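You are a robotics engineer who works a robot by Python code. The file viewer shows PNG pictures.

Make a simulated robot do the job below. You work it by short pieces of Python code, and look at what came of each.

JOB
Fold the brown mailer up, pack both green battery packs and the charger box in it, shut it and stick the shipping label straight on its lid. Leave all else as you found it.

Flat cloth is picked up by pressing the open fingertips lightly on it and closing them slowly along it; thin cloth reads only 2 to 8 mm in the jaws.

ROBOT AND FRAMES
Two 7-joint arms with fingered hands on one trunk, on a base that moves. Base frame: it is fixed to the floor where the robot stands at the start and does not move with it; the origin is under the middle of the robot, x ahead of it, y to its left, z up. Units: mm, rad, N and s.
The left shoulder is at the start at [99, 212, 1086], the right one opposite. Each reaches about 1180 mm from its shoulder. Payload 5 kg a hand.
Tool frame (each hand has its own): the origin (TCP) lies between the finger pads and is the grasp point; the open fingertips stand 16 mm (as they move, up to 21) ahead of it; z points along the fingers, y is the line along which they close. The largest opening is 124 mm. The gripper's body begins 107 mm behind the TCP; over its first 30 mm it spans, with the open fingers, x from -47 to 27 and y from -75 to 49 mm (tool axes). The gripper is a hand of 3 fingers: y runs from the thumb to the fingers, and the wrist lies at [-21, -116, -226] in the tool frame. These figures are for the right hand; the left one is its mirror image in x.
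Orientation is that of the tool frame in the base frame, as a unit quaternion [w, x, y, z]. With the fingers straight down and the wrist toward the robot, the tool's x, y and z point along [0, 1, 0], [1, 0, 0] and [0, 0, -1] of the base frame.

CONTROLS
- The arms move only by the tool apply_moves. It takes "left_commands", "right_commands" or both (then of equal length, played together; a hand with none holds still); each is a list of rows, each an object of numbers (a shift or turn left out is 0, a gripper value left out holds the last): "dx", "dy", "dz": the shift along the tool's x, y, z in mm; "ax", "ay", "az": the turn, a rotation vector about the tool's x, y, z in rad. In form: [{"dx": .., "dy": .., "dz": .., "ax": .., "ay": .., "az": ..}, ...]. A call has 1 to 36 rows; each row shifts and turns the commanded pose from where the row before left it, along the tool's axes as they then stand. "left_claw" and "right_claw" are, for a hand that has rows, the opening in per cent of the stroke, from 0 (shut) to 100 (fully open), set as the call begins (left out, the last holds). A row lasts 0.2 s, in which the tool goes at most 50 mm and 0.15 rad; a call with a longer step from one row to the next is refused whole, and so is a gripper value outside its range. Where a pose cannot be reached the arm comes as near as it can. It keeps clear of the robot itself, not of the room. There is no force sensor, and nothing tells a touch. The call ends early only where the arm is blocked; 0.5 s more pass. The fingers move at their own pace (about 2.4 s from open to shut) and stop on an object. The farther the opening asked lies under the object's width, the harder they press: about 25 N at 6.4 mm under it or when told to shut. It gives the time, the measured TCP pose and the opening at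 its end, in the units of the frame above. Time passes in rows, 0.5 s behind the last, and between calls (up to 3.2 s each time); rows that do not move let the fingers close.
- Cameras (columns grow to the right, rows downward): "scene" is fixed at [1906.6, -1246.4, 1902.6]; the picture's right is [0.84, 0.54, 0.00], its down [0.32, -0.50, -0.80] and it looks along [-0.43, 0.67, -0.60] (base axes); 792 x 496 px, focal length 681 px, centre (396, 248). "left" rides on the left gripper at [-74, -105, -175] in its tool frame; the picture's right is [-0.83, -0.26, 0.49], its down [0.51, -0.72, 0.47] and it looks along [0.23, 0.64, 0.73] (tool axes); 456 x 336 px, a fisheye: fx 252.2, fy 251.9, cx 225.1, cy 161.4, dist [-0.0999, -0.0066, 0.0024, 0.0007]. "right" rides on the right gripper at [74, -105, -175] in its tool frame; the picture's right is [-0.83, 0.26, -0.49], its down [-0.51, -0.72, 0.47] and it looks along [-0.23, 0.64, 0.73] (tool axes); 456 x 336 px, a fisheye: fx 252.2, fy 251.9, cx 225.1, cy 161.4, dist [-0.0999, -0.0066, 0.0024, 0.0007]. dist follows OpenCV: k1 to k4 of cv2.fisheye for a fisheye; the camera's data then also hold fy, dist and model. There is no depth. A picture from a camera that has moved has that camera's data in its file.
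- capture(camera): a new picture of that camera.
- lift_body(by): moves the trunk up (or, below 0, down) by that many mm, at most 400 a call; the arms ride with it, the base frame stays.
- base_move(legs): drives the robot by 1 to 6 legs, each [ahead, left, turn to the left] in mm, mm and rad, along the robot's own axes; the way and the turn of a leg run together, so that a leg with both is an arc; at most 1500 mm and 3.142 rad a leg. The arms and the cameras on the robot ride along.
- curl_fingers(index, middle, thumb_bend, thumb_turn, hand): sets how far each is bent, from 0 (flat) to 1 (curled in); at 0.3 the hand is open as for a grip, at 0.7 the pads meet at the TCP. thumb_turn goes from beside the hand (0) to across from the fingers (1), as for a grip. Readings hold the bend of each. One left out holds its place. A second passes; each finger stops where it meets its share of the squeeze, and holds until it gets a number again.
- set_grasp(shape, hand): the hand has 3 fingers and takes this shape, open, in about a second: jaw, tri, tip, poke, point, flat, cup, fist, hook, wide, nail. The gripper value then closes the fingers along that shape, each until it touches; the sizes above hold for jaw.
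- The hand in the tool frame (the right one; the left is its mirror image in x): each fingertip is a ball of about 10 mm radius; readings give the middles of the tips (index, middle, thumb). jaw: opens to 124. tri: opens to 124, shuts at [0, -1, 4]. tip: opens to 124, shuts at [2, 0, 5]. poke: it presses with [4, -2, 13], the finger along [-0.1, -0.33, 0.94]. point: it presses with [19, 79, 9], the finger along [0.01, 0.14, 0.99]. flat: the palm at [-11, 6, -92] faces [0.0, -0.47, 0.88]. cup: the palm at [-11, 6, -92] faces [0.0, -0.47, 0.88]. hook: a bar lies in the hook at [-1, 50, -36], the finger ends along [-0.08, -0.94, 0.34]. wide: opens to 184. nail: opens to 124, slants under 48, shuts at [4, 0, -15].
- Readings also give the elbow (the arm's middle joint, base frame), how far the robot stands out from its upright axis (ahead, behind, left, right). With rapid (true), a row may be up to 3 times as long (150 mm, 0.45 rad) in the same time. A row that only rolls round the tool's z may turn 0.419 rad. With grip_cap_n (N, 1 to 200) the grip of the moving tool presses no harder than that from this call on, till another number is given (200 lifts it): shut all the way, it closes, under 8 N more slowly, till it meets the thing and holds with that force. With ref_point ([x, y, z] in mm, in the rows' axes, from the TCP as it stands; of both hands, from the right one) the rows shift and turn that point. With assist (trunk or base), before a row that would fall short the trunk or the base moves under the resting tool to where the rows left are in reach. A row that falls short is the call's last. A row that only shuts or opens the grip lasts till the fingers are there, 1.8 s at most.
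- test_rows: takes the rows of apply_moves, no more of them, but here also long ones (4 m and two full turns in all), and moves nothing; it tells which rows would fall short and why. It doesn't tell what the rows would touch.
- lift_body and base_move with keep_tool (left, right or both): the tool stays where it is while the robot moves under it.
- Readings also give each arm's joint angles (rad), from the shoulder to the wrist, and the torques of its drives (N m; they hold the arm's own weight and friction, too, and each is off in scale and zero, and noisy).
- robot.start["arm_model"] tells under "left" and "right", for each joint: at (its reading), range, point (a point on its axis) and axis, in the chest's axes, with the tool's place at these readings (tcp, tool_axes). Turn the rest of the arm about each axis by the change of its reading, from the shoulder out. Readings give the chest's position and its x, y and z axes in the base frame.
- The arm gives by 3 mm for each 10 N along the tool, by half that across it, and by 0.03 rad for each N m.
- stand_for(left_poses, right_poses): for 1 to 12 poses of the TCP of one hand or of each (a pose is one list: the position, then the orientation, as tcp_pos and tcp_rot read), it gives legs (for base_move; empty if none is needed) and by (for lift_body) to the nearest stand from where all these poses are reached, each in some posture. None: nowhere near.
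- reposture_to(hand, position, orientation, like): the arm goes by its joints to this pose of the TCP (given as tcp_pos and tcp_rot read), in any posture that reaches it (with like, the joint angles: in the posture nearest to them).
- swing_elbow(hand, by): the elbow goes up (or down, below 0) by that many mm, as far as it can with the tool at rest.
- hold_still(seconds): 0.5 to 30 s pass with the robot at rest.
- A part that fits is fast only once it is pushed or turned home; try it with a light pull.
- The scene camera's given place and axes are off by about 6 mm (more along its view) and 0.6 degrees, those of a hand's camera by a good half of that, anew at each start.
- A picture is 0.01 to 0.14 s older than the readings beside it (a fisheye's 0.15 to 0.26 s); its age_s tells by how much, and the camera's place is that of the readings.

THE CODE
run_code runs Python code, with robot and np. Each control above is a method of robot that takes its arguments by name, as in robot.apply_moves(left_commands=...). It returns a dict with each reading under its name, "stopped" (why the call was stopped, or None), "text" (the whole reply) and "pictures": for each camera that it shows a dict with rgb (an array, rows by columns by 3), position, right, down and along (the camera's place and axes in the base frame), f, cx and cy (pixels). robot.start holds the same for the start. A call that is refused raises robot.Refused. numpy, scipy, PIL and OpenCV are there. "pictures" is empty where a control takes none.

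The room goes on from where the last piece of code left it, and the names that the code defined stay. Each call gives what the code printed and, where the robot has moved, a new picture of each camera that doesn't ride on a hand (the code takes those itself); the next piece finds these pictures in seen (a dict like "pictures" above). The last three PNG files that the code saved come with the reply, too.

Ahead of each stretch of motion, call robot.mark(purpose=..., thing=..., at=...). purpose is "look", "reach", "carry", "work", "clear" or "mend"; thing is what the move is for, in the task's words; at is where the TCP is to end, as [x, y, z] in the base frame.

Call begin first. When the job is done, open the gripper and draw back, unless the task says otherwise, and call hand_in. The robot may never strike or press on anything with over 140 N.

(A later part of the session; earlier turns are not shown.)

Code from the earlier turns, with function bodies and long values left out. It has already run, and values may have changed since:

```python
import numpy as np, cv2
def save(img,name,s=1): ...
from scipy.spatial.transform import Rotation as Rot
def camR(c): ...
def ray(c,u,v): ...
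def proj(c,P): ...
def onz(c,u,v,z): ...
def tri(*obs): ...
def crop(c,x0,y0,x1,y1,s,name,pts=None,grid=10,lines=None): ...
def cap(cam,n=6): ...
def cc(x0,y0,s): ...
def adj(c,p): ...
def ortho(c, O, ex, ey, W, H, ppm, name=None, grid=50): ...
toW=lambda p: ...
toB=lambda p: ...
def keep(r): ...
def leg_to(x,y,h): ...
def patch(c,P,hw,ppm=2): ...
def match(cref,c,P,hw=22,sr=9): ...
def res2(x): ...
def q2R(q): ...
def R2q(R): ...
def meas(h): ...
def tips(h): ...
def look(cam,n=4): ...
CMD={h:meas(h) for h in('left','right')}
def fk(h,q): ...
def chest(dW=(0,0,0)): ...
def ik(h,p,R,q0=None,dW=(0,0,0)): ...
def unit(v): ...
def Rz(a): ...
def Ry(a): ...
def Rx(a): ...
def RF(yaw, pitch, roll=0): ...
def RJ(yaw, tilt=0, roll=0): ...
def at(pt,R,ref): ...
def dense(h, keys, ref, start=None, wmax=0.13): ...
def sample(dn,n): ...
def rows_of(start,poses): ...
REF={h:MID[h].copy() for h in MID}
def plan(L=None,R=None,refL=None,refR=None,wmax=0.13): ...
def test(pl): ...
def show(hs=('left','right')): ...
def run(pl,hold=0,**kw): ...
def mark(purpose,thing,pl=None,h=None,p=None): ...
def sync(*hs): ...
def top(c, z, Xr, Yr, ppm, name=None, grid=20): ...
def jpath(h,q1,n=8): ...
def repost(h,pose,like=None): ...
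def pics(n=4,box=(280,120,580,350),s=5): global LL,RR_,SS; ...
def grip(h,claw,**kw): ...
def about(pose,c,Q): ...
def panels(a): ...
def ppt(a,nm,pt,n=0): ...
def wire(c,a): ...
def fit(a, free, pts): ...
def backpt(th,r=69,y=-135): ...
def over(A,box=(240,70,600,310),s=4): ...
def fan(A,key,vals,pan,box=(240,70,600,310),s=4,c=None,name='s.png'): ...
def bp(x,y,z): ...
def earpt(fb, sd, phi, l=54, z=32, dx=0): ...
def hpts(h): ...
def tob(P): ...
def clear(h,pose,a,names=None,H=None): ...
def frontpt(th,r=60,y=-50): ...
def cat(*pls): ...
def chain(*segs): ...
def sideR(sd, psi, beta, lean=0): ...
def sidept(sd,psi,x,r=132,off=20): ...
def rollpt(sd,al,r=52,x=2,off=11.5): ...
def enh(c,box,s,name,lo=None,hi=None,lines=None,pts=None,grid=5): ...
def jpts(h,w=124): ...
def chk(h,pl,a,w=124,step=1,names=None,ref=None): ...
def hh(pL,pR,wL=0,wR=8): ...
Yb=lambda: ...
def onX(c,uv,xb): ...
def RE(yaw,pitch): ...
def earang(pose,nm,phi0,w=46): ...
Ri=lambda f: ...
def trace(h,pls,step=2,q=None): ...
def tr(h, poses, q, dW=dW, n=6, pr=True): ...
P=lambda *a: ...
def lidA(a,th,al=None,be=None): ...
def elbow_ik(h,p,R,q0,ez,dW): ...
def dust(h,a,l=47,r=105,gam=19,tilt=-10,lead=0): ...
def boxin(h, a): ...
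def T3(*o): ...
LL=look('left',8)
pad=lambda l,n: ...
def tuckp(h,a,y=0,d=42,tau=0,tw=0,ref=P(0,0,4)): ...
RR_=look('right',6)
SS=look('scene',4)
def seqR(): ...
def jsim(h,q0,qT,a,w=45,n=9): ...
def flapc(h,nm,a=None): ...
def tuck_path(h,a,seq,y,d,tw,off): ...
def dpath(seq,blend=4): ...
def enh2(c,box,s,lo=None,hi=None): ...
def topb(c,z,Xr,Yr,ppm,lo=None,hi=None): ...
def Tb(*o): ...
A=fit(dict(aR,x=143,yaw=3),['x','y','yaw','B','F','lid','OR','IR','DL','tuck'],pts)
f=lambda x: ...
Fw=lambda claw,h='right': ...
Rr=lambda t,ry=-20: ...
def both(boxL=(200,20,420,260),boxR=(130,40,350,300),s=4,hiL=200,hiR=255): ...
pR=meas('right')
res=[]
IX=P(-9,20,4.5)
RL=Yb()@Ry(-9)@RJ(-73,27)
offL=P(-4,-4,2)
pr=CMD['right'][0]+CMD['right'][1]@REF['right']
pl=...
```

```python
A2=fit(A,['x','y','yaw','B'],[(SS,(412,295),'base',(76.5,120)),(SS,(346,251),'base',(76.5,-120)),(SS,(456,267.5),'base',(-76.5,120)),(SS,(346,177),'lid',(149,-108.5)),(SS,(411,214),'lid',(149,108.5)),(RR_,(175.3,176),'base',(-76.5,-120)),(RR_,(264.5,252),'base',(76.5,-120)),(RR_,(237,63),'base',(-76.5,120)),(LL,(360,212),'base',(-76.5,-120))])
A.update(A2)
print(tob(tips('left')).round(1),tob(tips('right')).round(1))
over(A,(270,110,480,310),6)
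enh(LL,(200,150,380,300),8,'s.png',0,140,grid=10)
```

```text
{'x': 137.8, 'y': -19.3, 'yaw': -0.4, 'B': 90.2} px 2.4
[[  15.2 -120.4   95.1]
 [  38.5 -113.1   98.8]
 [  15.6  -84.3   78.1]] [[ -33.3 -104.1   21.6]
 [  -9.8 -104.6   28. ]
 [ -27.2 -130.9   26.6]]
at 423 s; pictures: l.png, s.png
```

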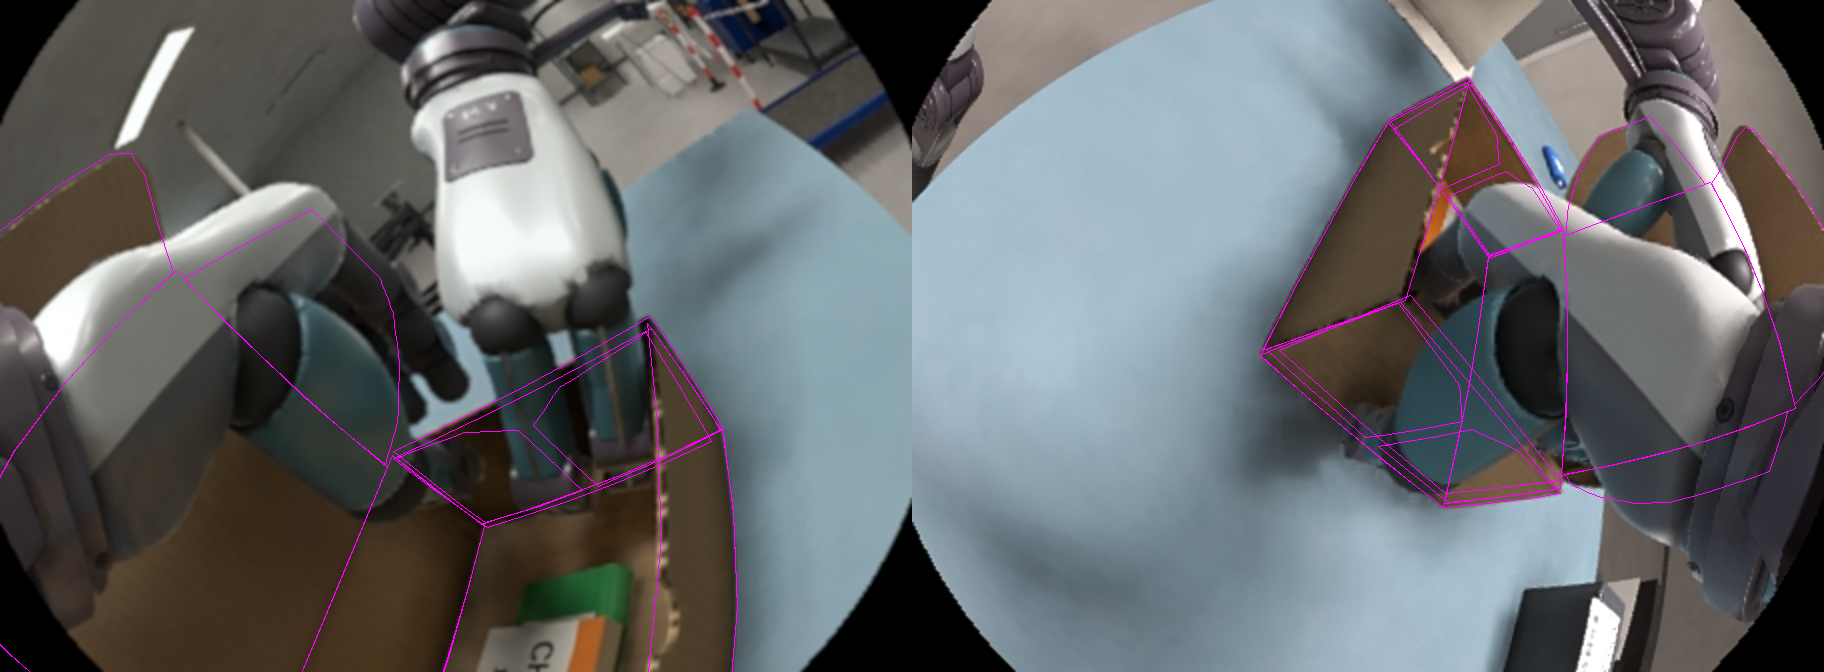

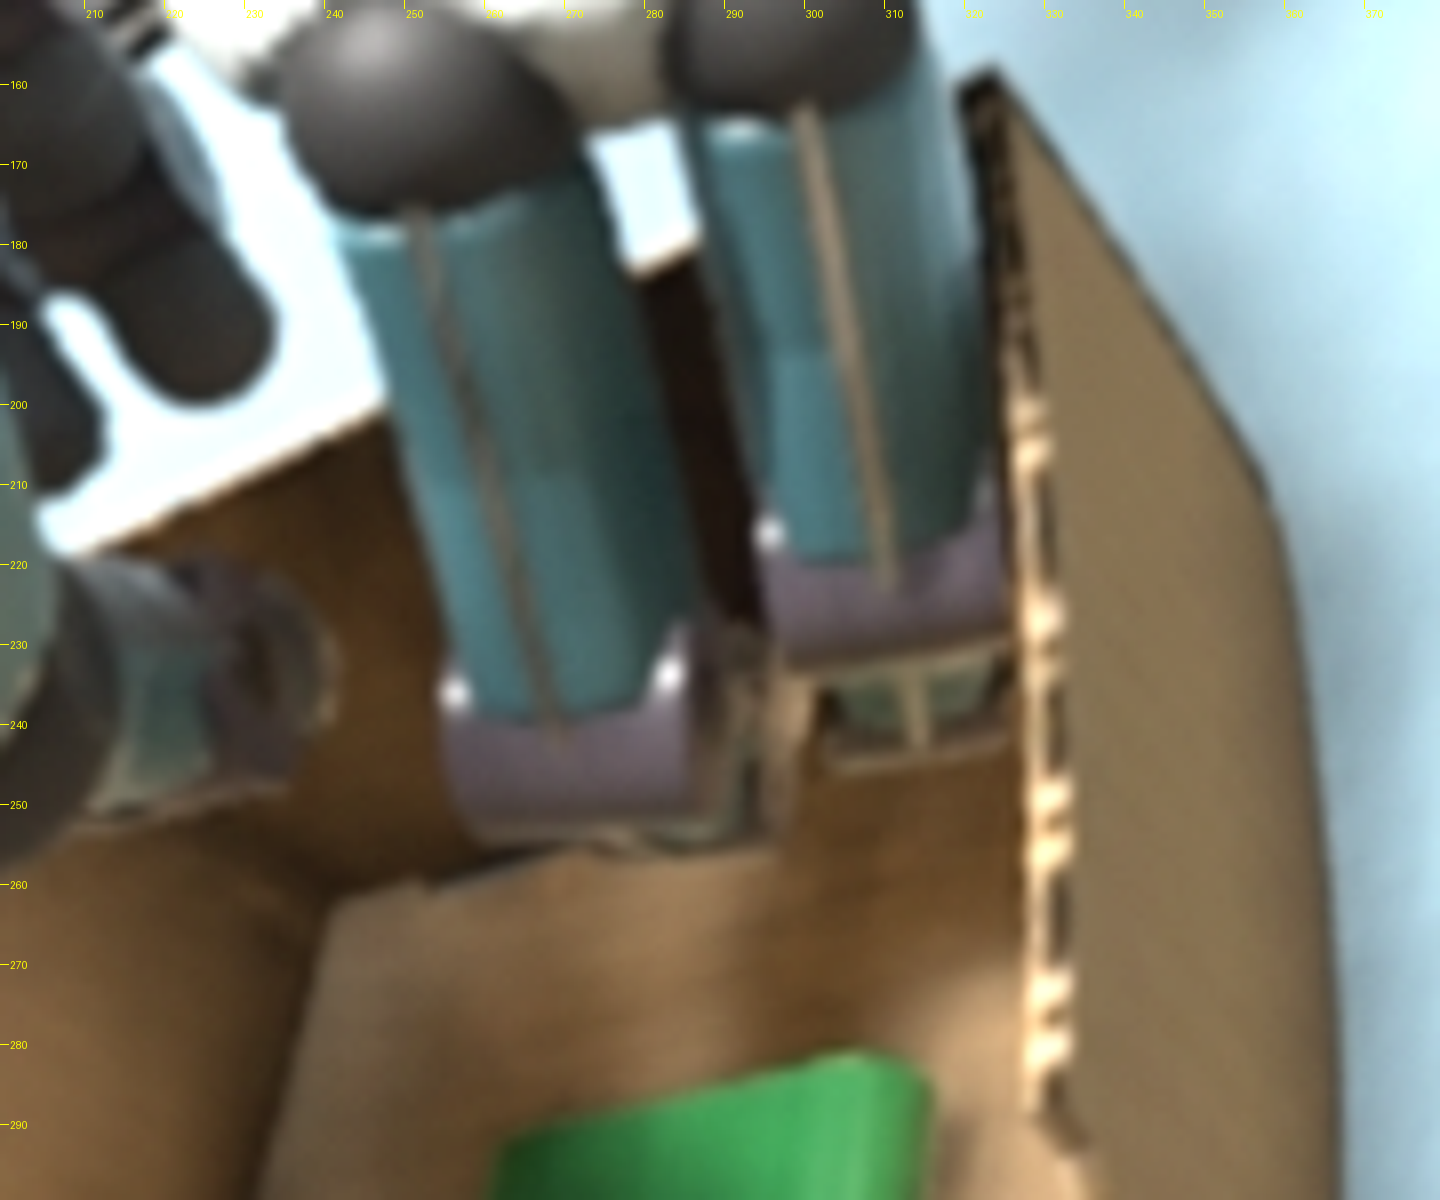

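```python
pc=CMD['left'][0]+CMD['left'][1]@IX; offL=tips('left')[0]-pc; print(offL)
pl=plan(L=[(bp(14,-114,90)-offL,None,5),(bp(14,-113.5,82)-offL,None,4),(bp(14,-113.5,69)-offL,None,4)])
mark('mend','right side wall of the mailer',pl,'left')
run(pl,hold=2,grip_cap_n=200)
print(tob(tips('left')).round(1),tob(tips('right')).round(1)); show(['right'])
pics(); enh(LL,(200,150,380,300),8,'s.png',0,140,grid=10)
```

```text
[-7.3 -4.8 -1.9]
t 425.2 rows 9
left tcp [ 155.7 -112.    81.1] off [-6.2 -5.5 14.8] rot mrad [-31.6  -9.5   3.4] ref off [-6.1 -5.4 15.4] w 21.1 [0.62, 0.64, 0.63, 1.0]
   tips [[154.4, -135.1, 87.1], [175.4, -125.3, 88.8], [152.8, -97.1, 67.0]] elbow [-85. 459. 400.] q [1.361, 0.778, -1.84, 1.845, 1.178, 0.031, -0.157]
[[  17.4 -115.7   87.1]
 [  38.3 -105.8   88.8]
 [  15.5  -77.6   67. ]] [[ -35.4 -107.9   20.4]
 [ -10.7 -106.2   29.2]
 [ -27.4 -130.7   26.4]]
right tcp [ 109.2 -146.3   27.4] off [-2.  -0.1  3.4] rot mrad [-2.6  2.  -4. ] ref off [-2.  -0.2  3.4] w 15.1 [0.64, 0.63, 0.74, 1.0]
   tips [[101.6, -126.9, 20.4], [126.4, -125.4, 29.2], [109.6, -149.8, 26.4]] elbow [-135. -623.  422.] q [1.389, 0.876, -1.838, 1.965, 1.141, -0.478, -0.492]
at 425 s; pictures: scene, l.png, s.png
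```

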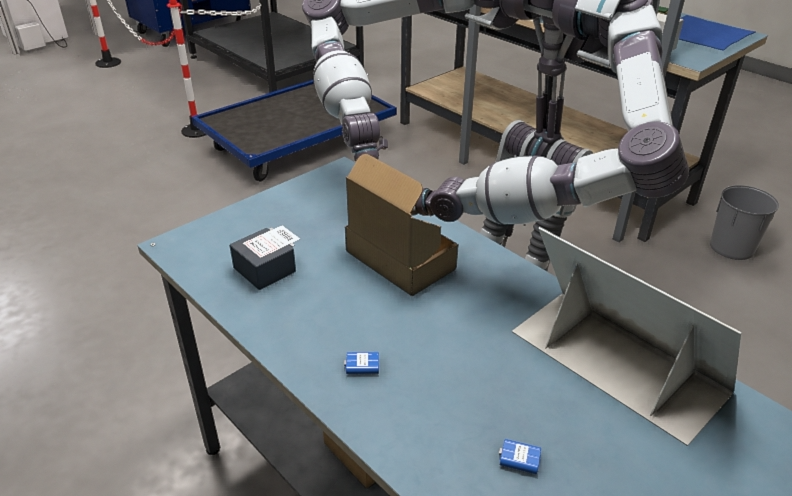

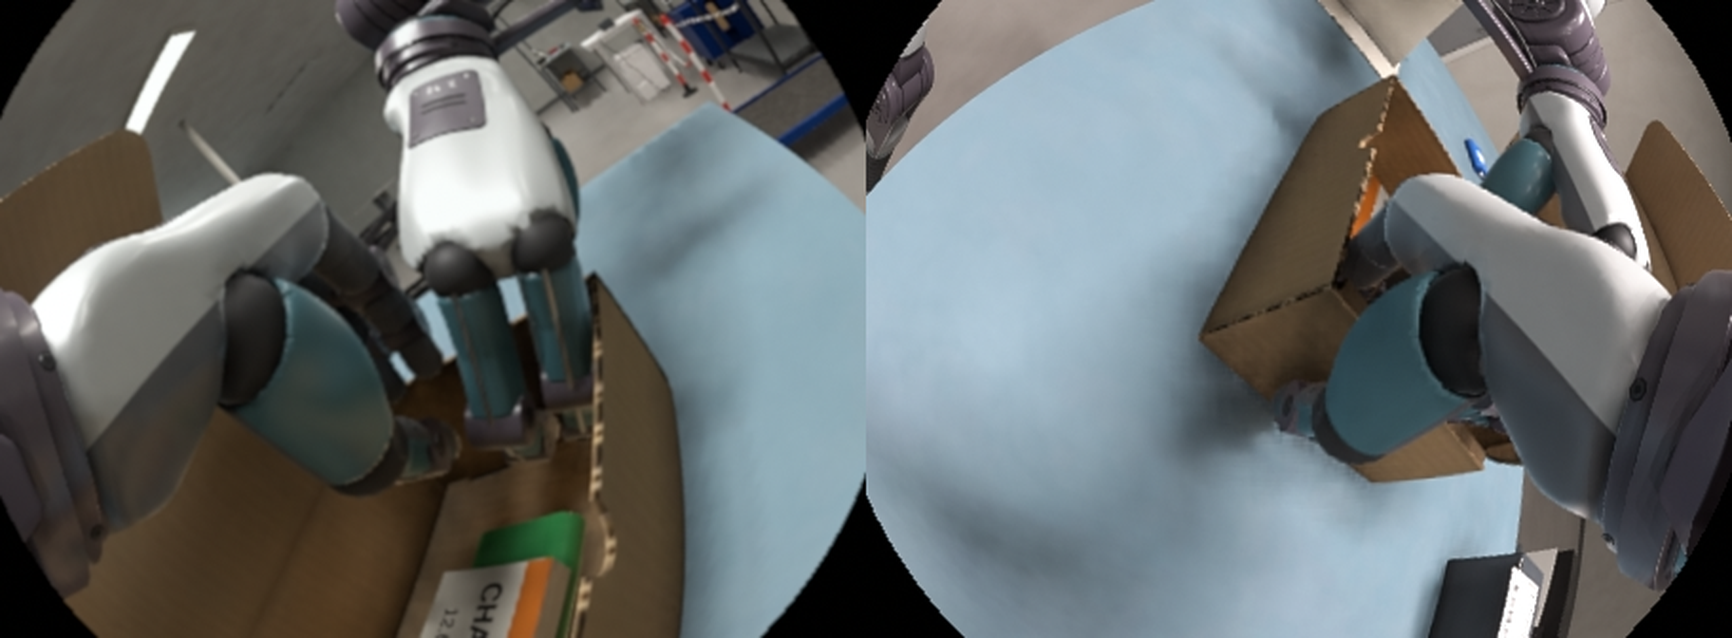

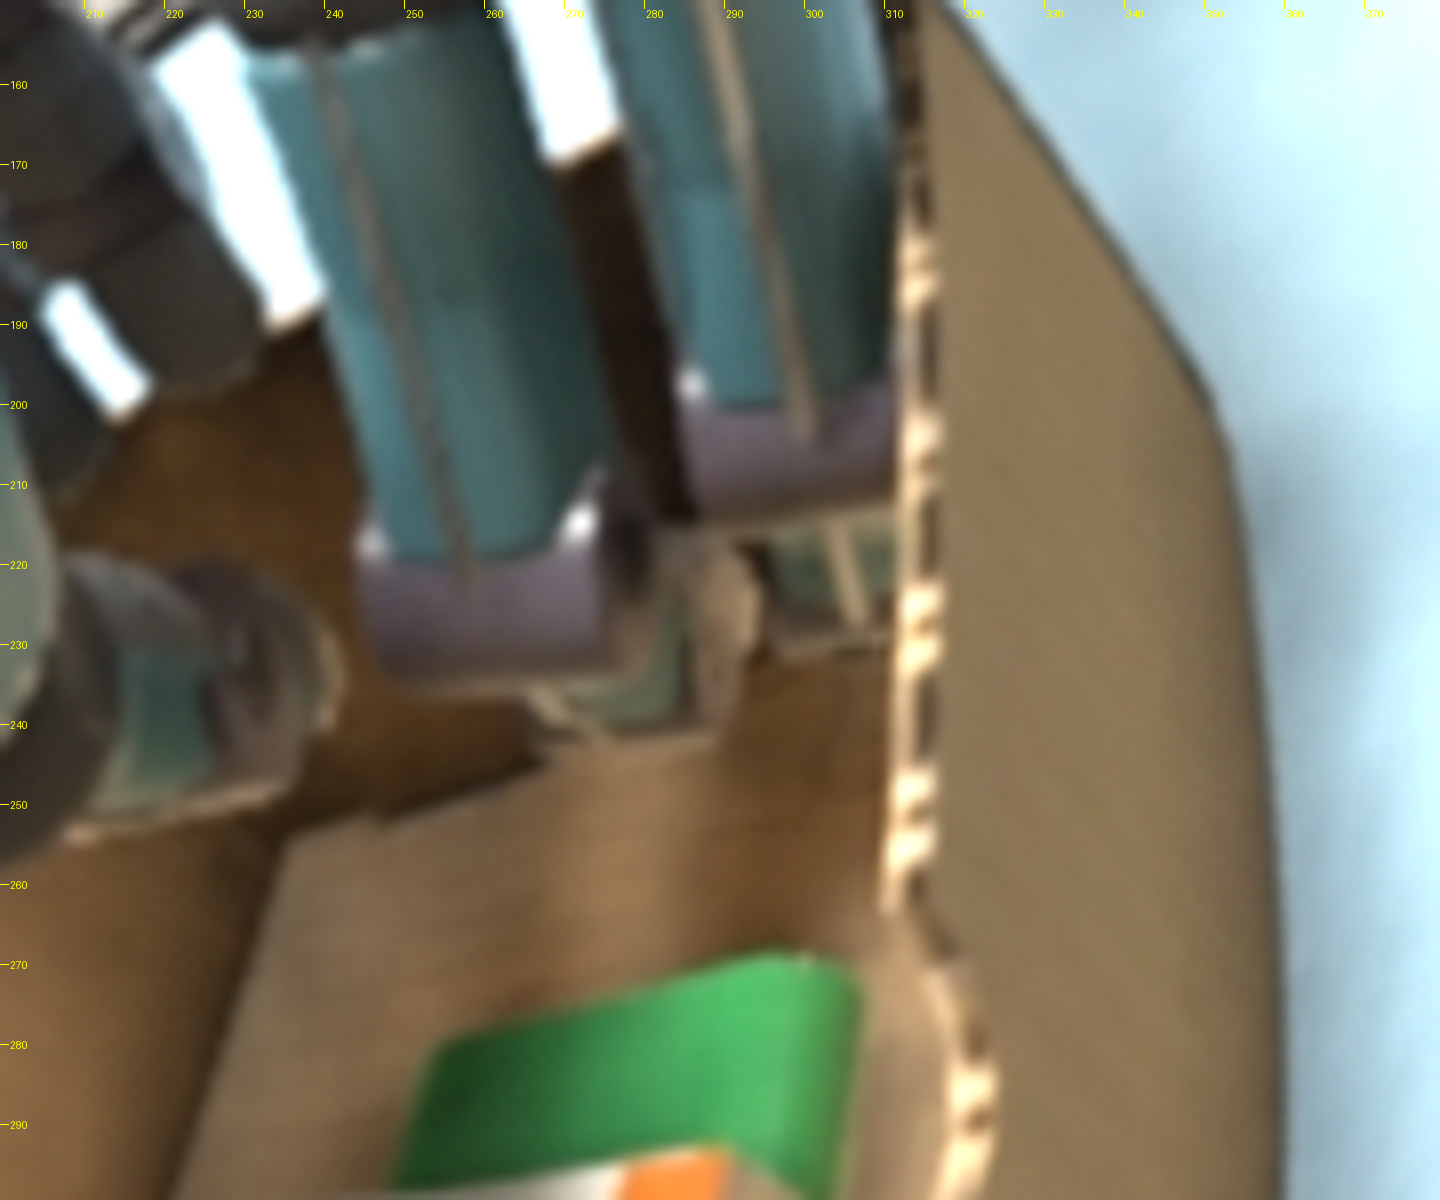

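```python
pl=plan(L=[(bp(14,-111.5,65.5)-offL,None,3)])
mark('mend','right side wall of the mailer',pl,'left')
run(pl)
keep(robot.hold_still(seconds=24)); show()
print(tob(tips('left')).round(1),tob(tips('right')).round(1))
pics(); enh(LL,(200,150,380,300),8,'s.png',0,140,grid=10)
```

```text
t 426.3 rows 2
left tcp [ 155.9 -111.9   81.4] off [-6.  -7.4 18.6] rot mrad [-38.1  -8.1   3.6] ref off [-5.9 -7.3 19.4] w 19.6 [0.61, 0.64, 0.63, 1.0]
   tips [[154.1, -135.9, 85.5], [175.6, -125.2, 89.1], [153.0, -97.1, 67.2]] elbow [-84. 456. 401.] q [1.37, 0.777, -1.854, 1.843, 1.18, 0.045, -0.152]
left tcp [ 156.5 -114.4   82.4] off [-5.4 -9.9 19.6] rot mrad [-35.5  -9.8  -0. ] ref off [-5.4 -9.7 20.3] w 19.6 [0.63, 0.63, 0.63, 1.0]
   tips [[153.7, -136.2, 87.6], [176.1, -127.8, 90.1], [153.7, -99.5, 68.3]] elbow [-80. 457. 401.] q [1.368, 0.773, -1.848, 1.841, 1.178, 0.04, -0.154]
right tcp [ 109.7 -145.    26.7] off [-1.6  1.2  2.7] rot mrad [-1.7  3.8 -2.2] ref off [-1.6  1.2  2.7] w 12.9 [0.63, 0.63, 0.73, 1.0]
   tips [[102.3, -124.8, 19.0], [126.3, -124.5, 27.7], [109.4, -148.3, 25.1]] elbow [-132. -622.  419.] q [1.391, 0.876, -1.84, 1.965, 1.141, -0.48, -0.494]
[[  16.7 -116.8   87.6]
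 [  39.  -108.2   90.1]
 [  16.4  -80.1   68.3]] [[ -34.8 -105.7   19. ]
 [ -10.8 -105.2   27.7]
 [ -27.5 -129.1   25.1]]
at 450 s; pictures: scene, l.png, s.png
```

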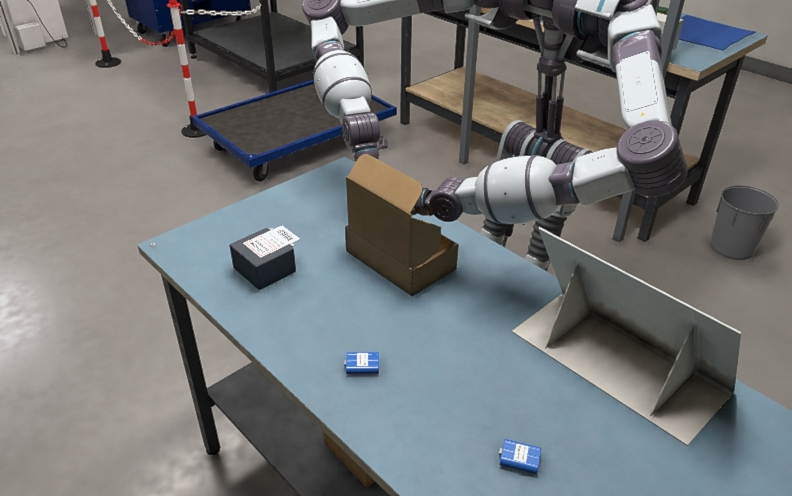

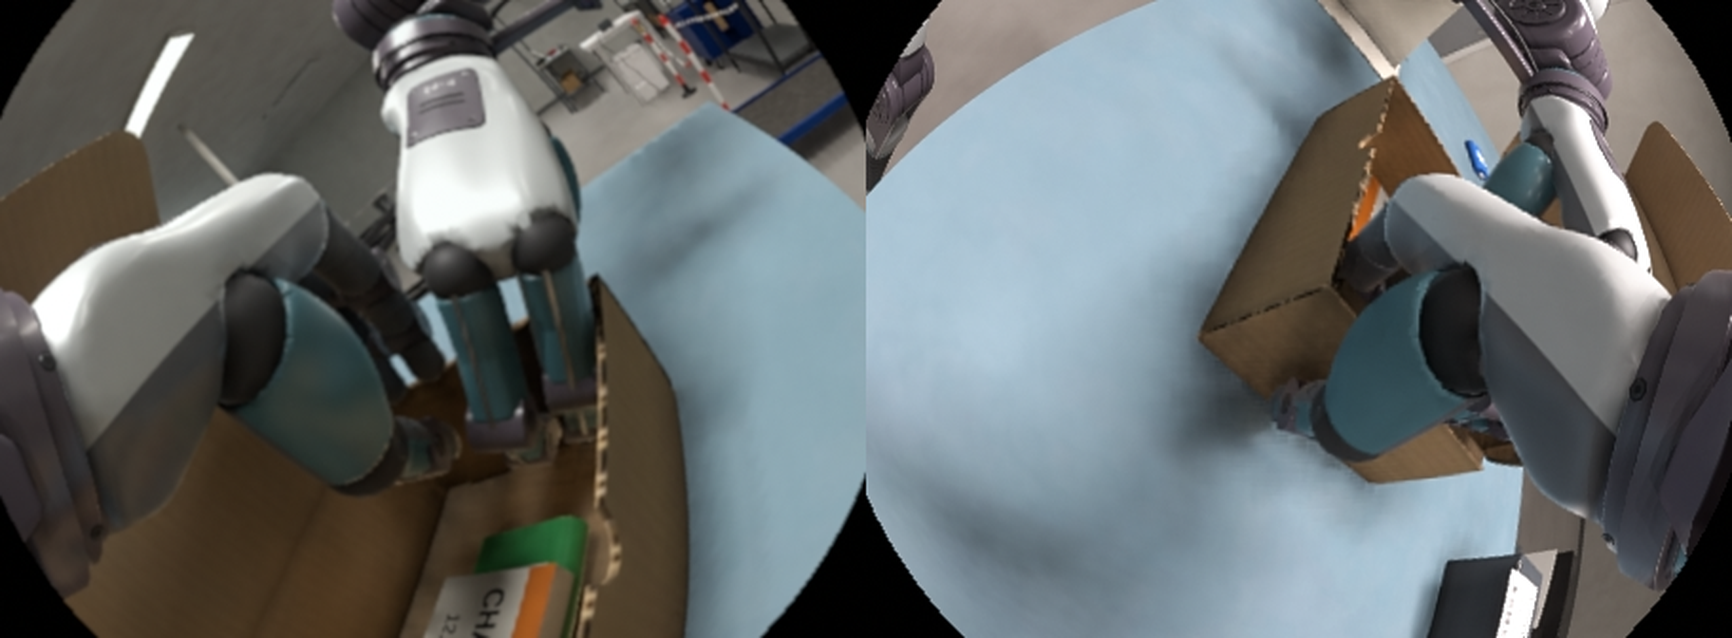

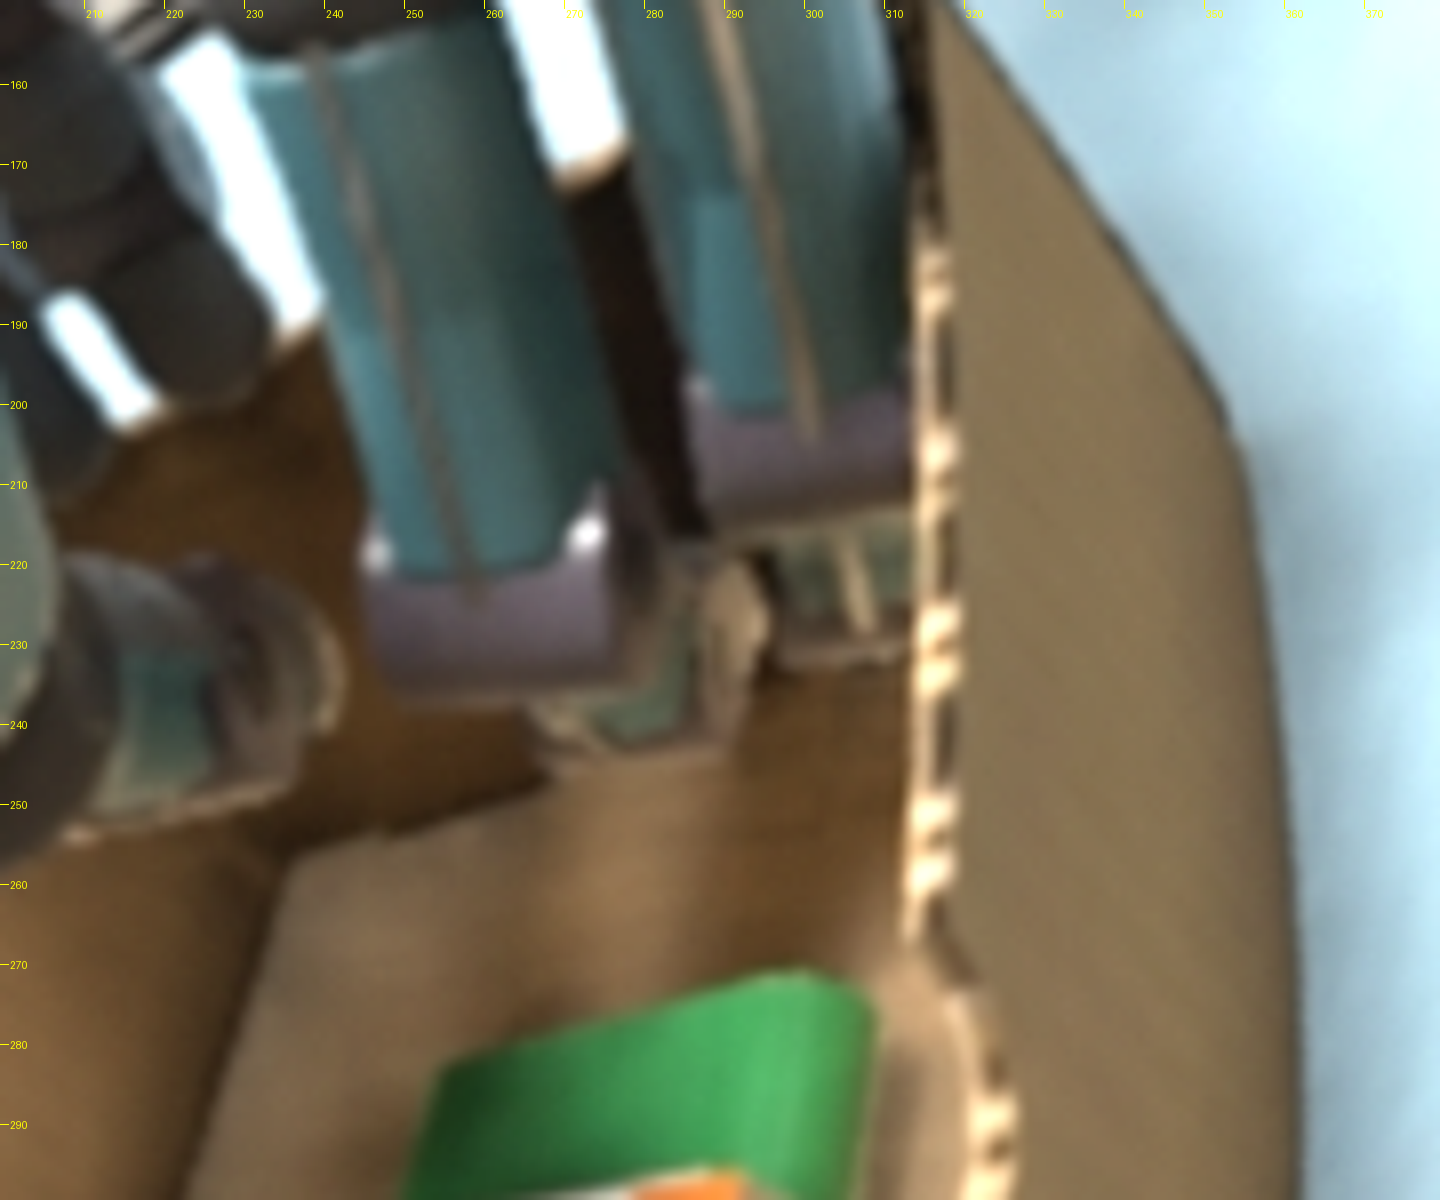

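```python
from scipy.optimize import least_squares
MY=np.diag([1.,-1,1]); MX=np.diag([-1.,1,1])
def mirror(pose):
    p,R=pose; pb=tob(p)*[1,-1,1]; return bp(*pb), Yb()@MY@Yb().T@R@MX
def sdist(P,rad,T,poly):
    Q=(P-T[:3,3])@T[:3,:3]; ct=np.array(poly,np.float32)
    d2=np.array([max(0,-cv2.pointPolygonTest(ct,(float(q[0]),float(q[1])),True)) for q in Q]); return np.hypot(d2,Q[:,2])-rad-1.2,Q
def straddle(th,al,w,Rn,l=40,r=108,gapT=0,gapF=0,wr=40,pr=True,rf=(105,136)):
    a=lidA(A,th,al); pn=panels(a); T=pn['DL'][0]; Pj,rad=jpts('left',w)
    def pose(x):
        R=Rot.from_rotvec(x[:3]).as_matrix()@Rn
        tc=T[:3,3]+(l+x[3])*T[:3,0]-(r+x[4])*T[:3,1]-(10.2+gapT)*T[:3,2]
        return tc-R@Pj[8],R
    def f(x):
        p,R=pose(x); Q=p+Pj@R.T; out=[]
        Tl=pn['lid'][0]; q=(Q-Tl[:3,3])@Tl[:3,:3]; k=0 if q[0,2]>q[4,2] else 4
        out+=[3*(q[k,2]+10.2+gapF), max(0,rf[0]-q[k,0]), max(0,q[k,0]-rf[1])]
        for nm in('lid','DL','tuck','OL'):
            d,_=sdist(Q,rad,*pn[nm]); m=np.full(len(d),12.); m[[1,5,9]]=3
            if nm=='lid': m[[0,4]]=-99
            if nm=='DL': m[8]=-99
            if nm=='OL': m[8]=6
            out+=list(1.5*np.maximum(0,m-d))
        return np.r_[out,wr*x[:3],0.8*x[3],0.6*x[4]]
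    s=least_squares(f,np.zeros(5),diff_step=None,x_scale=[.1,.1,.1,5,5],jac='3-point'); ps=pose(s.x)
    if pr:
        c=clear('left',ps,a,['lid','DL','tuck','OL'],(np.delete(Pj,[0,4,8],0),np.delete(rad,[0,4,8])))
        Q=ps[0]+Pj@ps[1].T; Tl=pn['lid'][0]; q=(Q-Tl[:3,3])@Tl[:3,:3]
        print(th,al,'tcp',tob(ps[0]).round(),'y',(Yb().T@ps[1])[:,1].round(2).tolist(),'z',(Yb().T@ps[1])[:,2].round(2).tolist(),'dl,dr',s.x[3:].round(),'fing',q[[0,4]].round().tolist(),c)
    return ps
for w in (50,62,74):
    print('w',w); Rn=Yb()@RJ(-60,25)
    for th,al,gT,gF in ((88,46,8,8),(88,70,0,4),(86,97,0,0),(70,98,0,0),(55,98,0,0),(38,98,0,0)):
        ps=straddle(th,al,w,Rn,gapT=gT,gapF=gF)
```

```text
w 50
88 46 tcp [ 77. 122. 199.] y [0.54, -0.74, 0.4] z [0.21, -0.35, -0.91] dl,dr [-3. -0.] fing [[133.0, 90.0, -18.0], [132.0, 104.0, -38.0]] {'lid': (11, 0), 'DL': (10, 6), 'tuck': (11, 0), 'OL': (124, 6)}
88 70 tcp [ 69. 106. 197.] y [0.64, -0.67, 0.37] z [0.2, -0.32, -0.93] dl,dr [-9. -1.] fing [[130.0, 75.0, -14.0], [128.0, 91.0, -32.0]] {'lid': (6, 0), 'DL': (7, 6), 'tuck': (6, 0), 'OL': (119, 6)}
86 97 tcp [ 60.  92. 195.] y [0.65, -0.67, 0.37] z [0.19, -0.32, -0.93] dl,dr [-10.  -1.] fing [[128.0, 61.0, -10.0], [125.0, 78.0, -28.0]] {'lid': (3, 0), 'DL': (11, 6), 'tuck': (3, 0), 'OL': (115, 6)}
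70 98 tcp [ 28.  91. 183.] y [0.59, -0.68, 0.44] z [0.23, -0.38, -0.9] dl,dr [-8. -0.] fing [[123.0, 60.0, -10.0], [115.0, 76.0, -27.0]] {'lid': (7, 0), 'DL': (12, 6), 'tuck': (7, 0), 'OL': (100, 6)}
55 98 tcp [  5.  91. 163.] y [0.55, -0.69, 0.47] z [0.24, -0.41, -0.88] dl,dr [-7.  0.] fing [[116.0, 59.0, -10.0], [103.0, 74.0, -25.0]] {'lid': (13, 0), 'DL': (12, 6), 'tuck': (15, 0), 'OL': (78, 6)}
38 98 tcp [-13.  91. 134.] y [0.51, -0.69, 0.51] z [0.25, -0.44, -0.86] dl,dr [-6.  0.] fing [[106.0, 59.0, -10.0], [89.0, 73.0, -21.0]] {'lid': (19, 0), 'DL': (12, 6), 'tuck': (26, 6), 'OL': (48, 6)}
w 62
88 46 tcp [ 77. 118. 200.] y [0.49, -0.78, 0.39] z [0.2, -0.34, -0.92] dl,dr [-1. -2.] fing [[135.0, 79.0, -18.0], [134.0, 92.0, -39.0]] {'lid': (11, 0), 'DL': (10, 6), 'tuck': (11, 0), 'OL': (123, 6)}
88 70 tcp [ 67. 101. 197.] y [0.59, -0.72, 0.35] z [0.18, -0.31, -0.93] dl,dr [-5. -3.] fing [[131.0, 64.0, -14.0], [129.0, 80.0, -33.0]] {'lid': (6, 0), 'DL': (6, 6), 'tuck': (6, 0), 'OL': (118, 6)}
86 97 tcp [ 58.  86. 195.] y [0.61, -0.71, 0.35] z [0.18, -0.31, -0.94] dl,dr [-6. -3.] fing [[129.0, 49.0, -10.0], [126.0, 65.0, -29.0]] {'lid': (3, 0), 'DL': (10, 6), 'tuck': (3, 0), 'OL': (114, 6)}
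70 98 tcp [ 26.  85. 184.] y [0.54, -0.72, 0.43] z [0.22, -0.38, -0.9] dl,dr [-4. -0.] fing [[127.0, 48.0, -10.0], [119.0, 63.0, -29.0]] {'lid': (7, 0), 'DL': (12, 6), 'tuck': (7, 0), 'OL': (99, 6)}
55 98 tcp [  3.  84. 163.] y [0.5, -0.74, 0.45] z [0.23, -0.39, -0.89] dl,dr [-3. -0.] fing [[117.0, 47.0, -10.0], [104.0, 61.0, -27.0]] {'lid': (13, 0), 'DL': (11, 6), 'tuck': (14, 0), 'OL': (76, 6)}
38 98 tcp [-13.  84. 133.] y [0.48, -0.74, 0.47] z [0.23, -0.41, -0.88] dl,dr [-3.  0.] fing [[105.0, 47.0, -10.0], [88.0, 60.0, -23.0]] {'lid': (19, 0), 'DL': (11, 6), 'tuck': (24, 7), 'OL': (46, 6)}
w 74
88 46 tcp [ 76. 112. 200.] y [0.44, -0.82, 0.37] z [0.19, -0.32, -0.93] dl,dr [ 1. -3.] fing [[136.0, 68.0, -18.0], [136.0, 80.0, -40.0]] {'lid': (11, 0), 'DL': (10, 6), 'tuck': (11, 0), 'OL': (123, 6)}
88 70 tcp [ 67.  95. 196.] y [0.55, -0.77, 0.33] z [0.17, -0.29, -0.94] dl,dr [-3. -4.] fing [[132.0, 53.0, -14.0], [130.0, 67.0, -35.0]] {'lid': (6, 0), 'DL': (6, 6), 'tuck': (6, 0), 'OL': (117, 6)}
86 97 tcp [ 57.  79. 194.] y [0.56, -0.76, 0.33] z [0.16, -0.29, -0.94] dl,dr [-3. -4.] fing [[129.0, 37.0, -10.0], [127.0, 52.0, -30.0]] {'lid': (3, 0), 'DL': (9, 6), 'tuck': (3, 0), 'OL': (113, 6)}
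70 98 tcp [ 25.  78. 184.] y [0.5, -0.76, 0.41] z [0.21, -0.36, -0.91] dl,dr [-1. -1.] fing [[128.0, 36.0, -10.0], [121.0, 49.0, -30.0]] {'lid': (7, 0), 'DL': (11, 6), 'tuck': (7, 0), 'OL': (98, 6)}
55 98 tcp [  2.  77. 163.] y [0.46, -0.78, 0.43] z [0.21, -0.37, -0.91] dl,dr [-0.  0.] fing [[118.0, 34.0, -10.0], [106.0, 47.0, -28.0]] {'lid': (12, 0), 'DL': (10, 6), 'tuck': (13, 0), 'OL': (76, 6)}
38 98 tcp [-14.  77. 132.] y [0.44, -0.79, 0.43] z [0.21, -0.37, -0.9] dl,dr [0. 1.] fing [[105.0, 34.0, -10.0], [88.0, 46.0, -24.0]] {'lid': (18, 7), 'DL': (9, 6), 'tuck': (19, 7), 'OL': (45, 6)}
at 450 s; pictures: none, as the robot has not moved
```

```python
pr=CMD['right'][0]+CMD['right'][1]@REF['right']
mark('clear','right side wall of the mailer',p=CMD['right'][0])
pl=plan(R=[(pr+Yb()@P(0,4,0),None,2)])
run(pl,right_claw=30)
pl=plan(L=[(bp(14,-112.5,88)-offL,None,4),(bp(10,-102,104)-offL,None,8)])
mark('clear','right side wall of the mailer',pl,'left')
run(pl)
print(tob(tips('left')).round(1),tob(tips('right')).round(1))
pics(); enh(LL,(200,150,380,300),8,'s.png',0,140,grid=10)
```

```text
t 451.2 rows 2
right tcp [ 108.9 -141.8   28.1] off [-2.4  0.4  4.1] rot mrad [ 2.6 -1.5 -5.9] ref off [-2.4  0.4  4.1] w 16.2 [0.62, 0.62, 0.72, 1.0]
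   tips [[102.2, -118.6, 19.7], [125.5, -118.3, 28.7], [108.0, -149.9, 26.0]] elbow [-134. -620.  420.] q [1.386, 0.871, -1.833, 1.969, 1.127, -0.485, -0.48]
t 454.2 rows 9
left tcp [151.7 -98.4 102.3] off [-6.2 -3.4  1. ] rot mrad [-2.9 -2.   2.9] ref off [-6.1 -3.4  1. ] w 19.9 [0.63, 0.64, 0.63, 1.0]
   tips [[149.2, -119.5, 106.6], [170.6, -111.4, 110.3], [148.7, -83.0, 88.7]] elbow [-91. 472. 417.] q [1.398, 0.817, -1.833, 1.899, 1.182, -0.026, -0.145]
[[  12.1 -100.1  106.6]
 [  33.4  -91.8  110.3]
 [  11.4  -63.6   88.7]] [[ -31.5  -95.5   19.1]
 [  -9.9  -94.9   28.7]
 [ -24.  -152.5   26. ]]
at 454 s; pictures: scene, l.png, s.png
```

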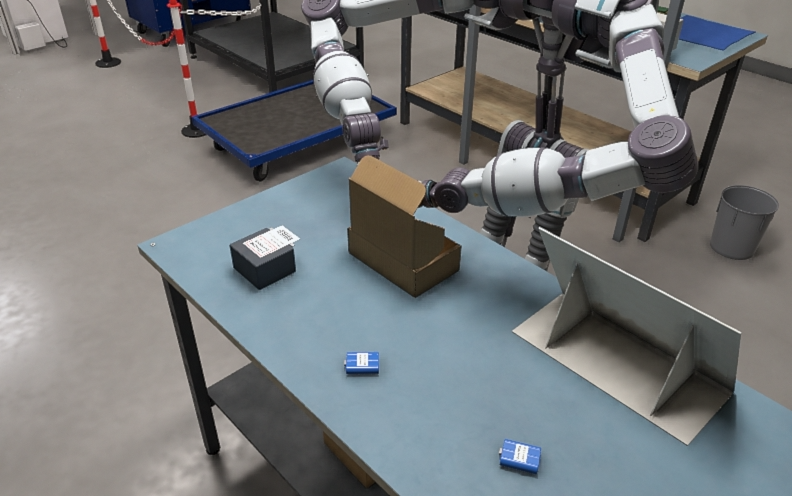

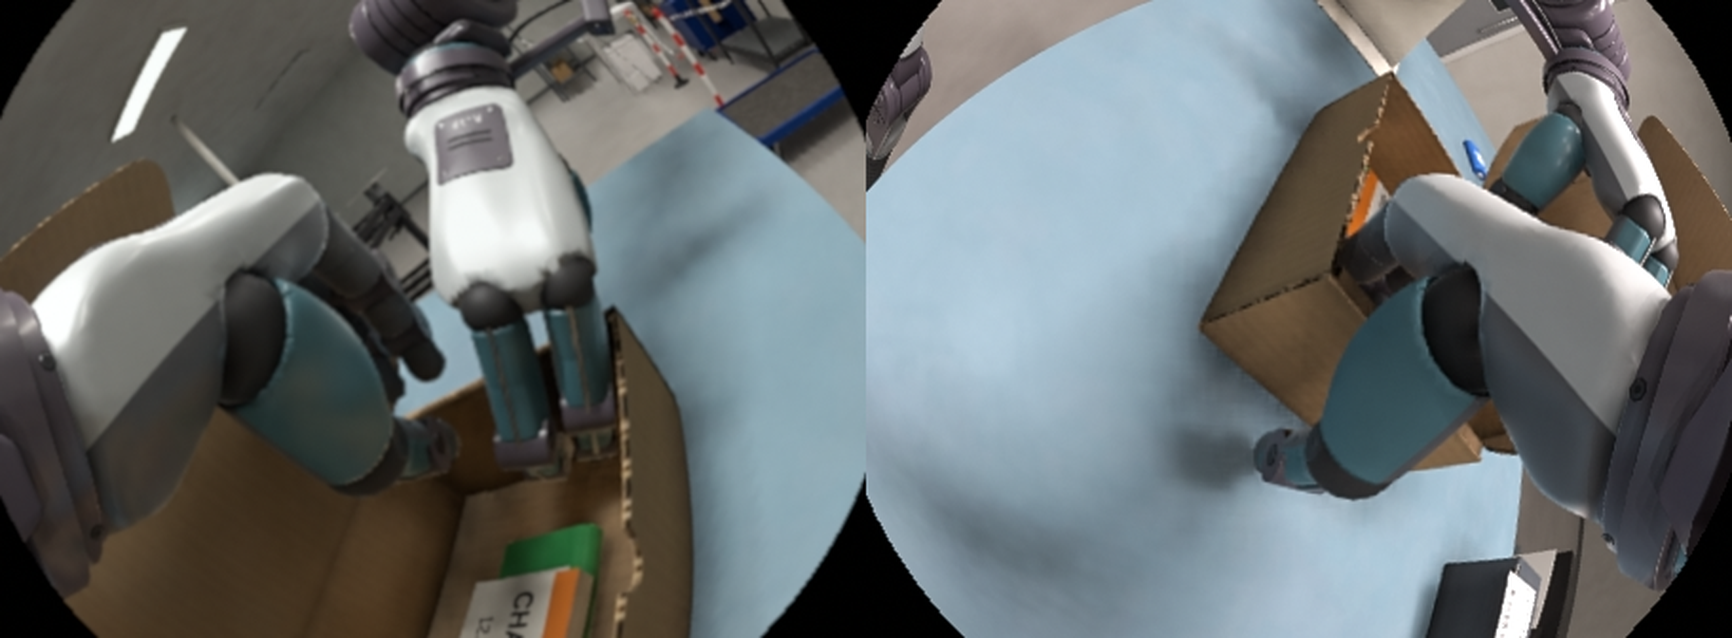

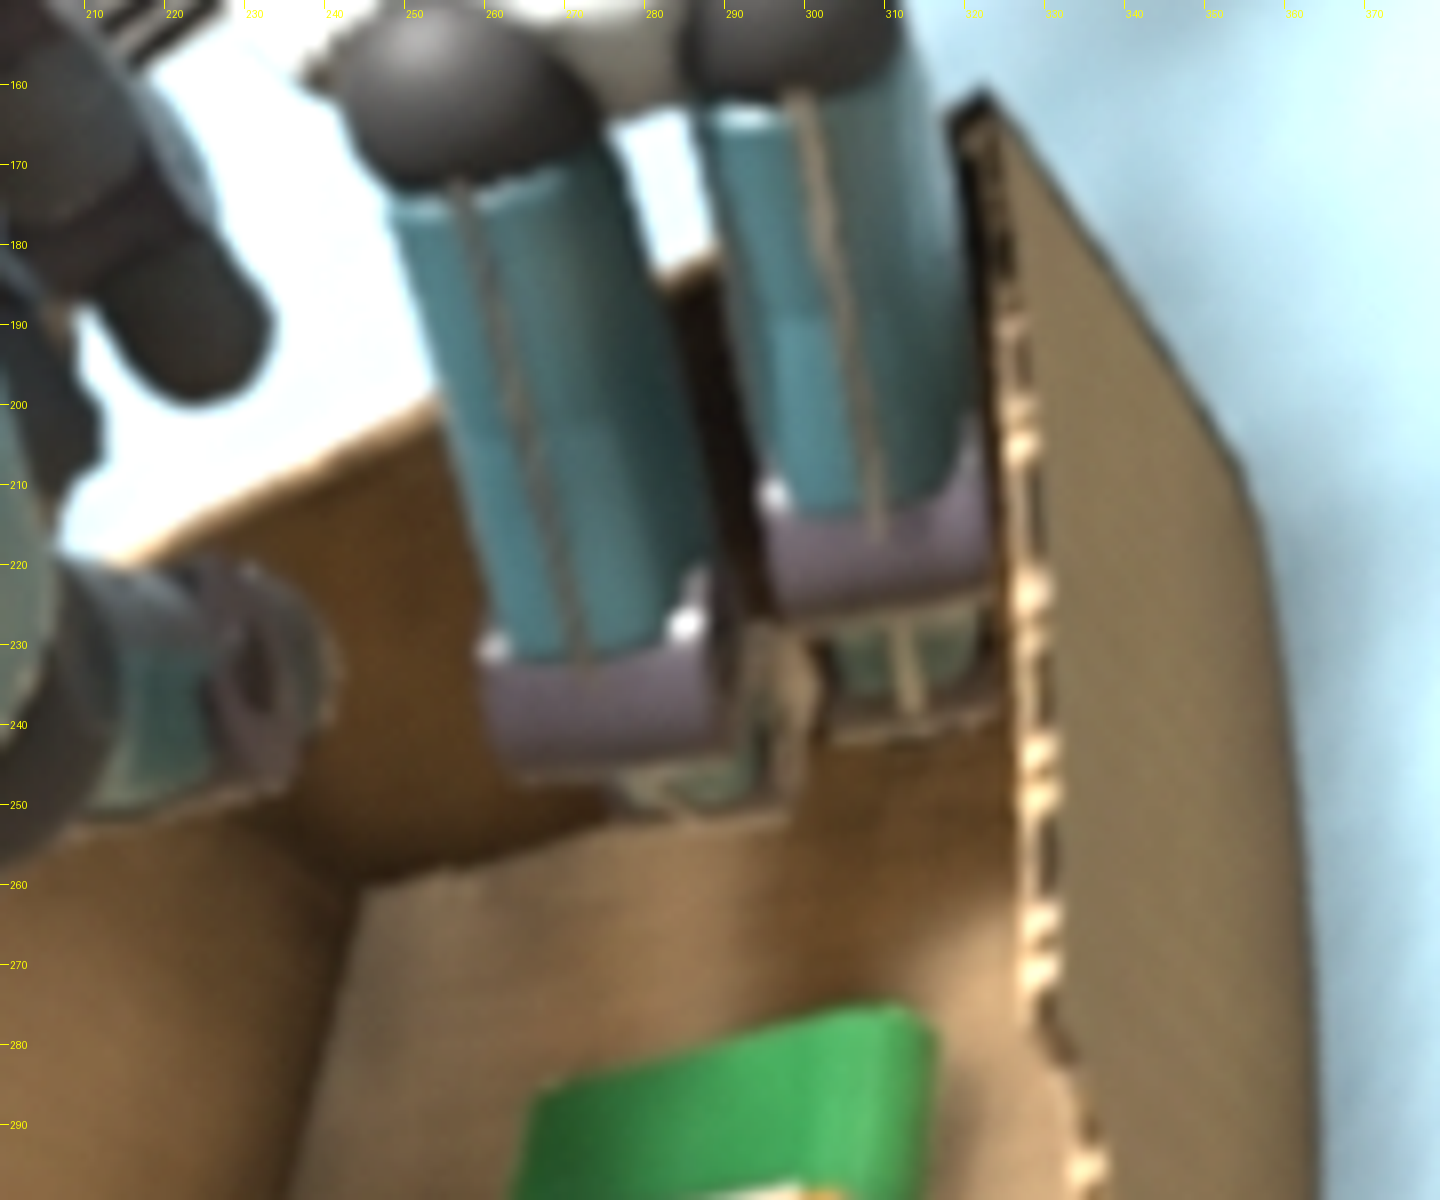

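```python
crop(SS,330,140,480,310,7,'s.png',lines=None)
both((220,130,400,300),(150,20,350,270),4)
```

```text
at 454 s; pictures: s.png, l.png
```

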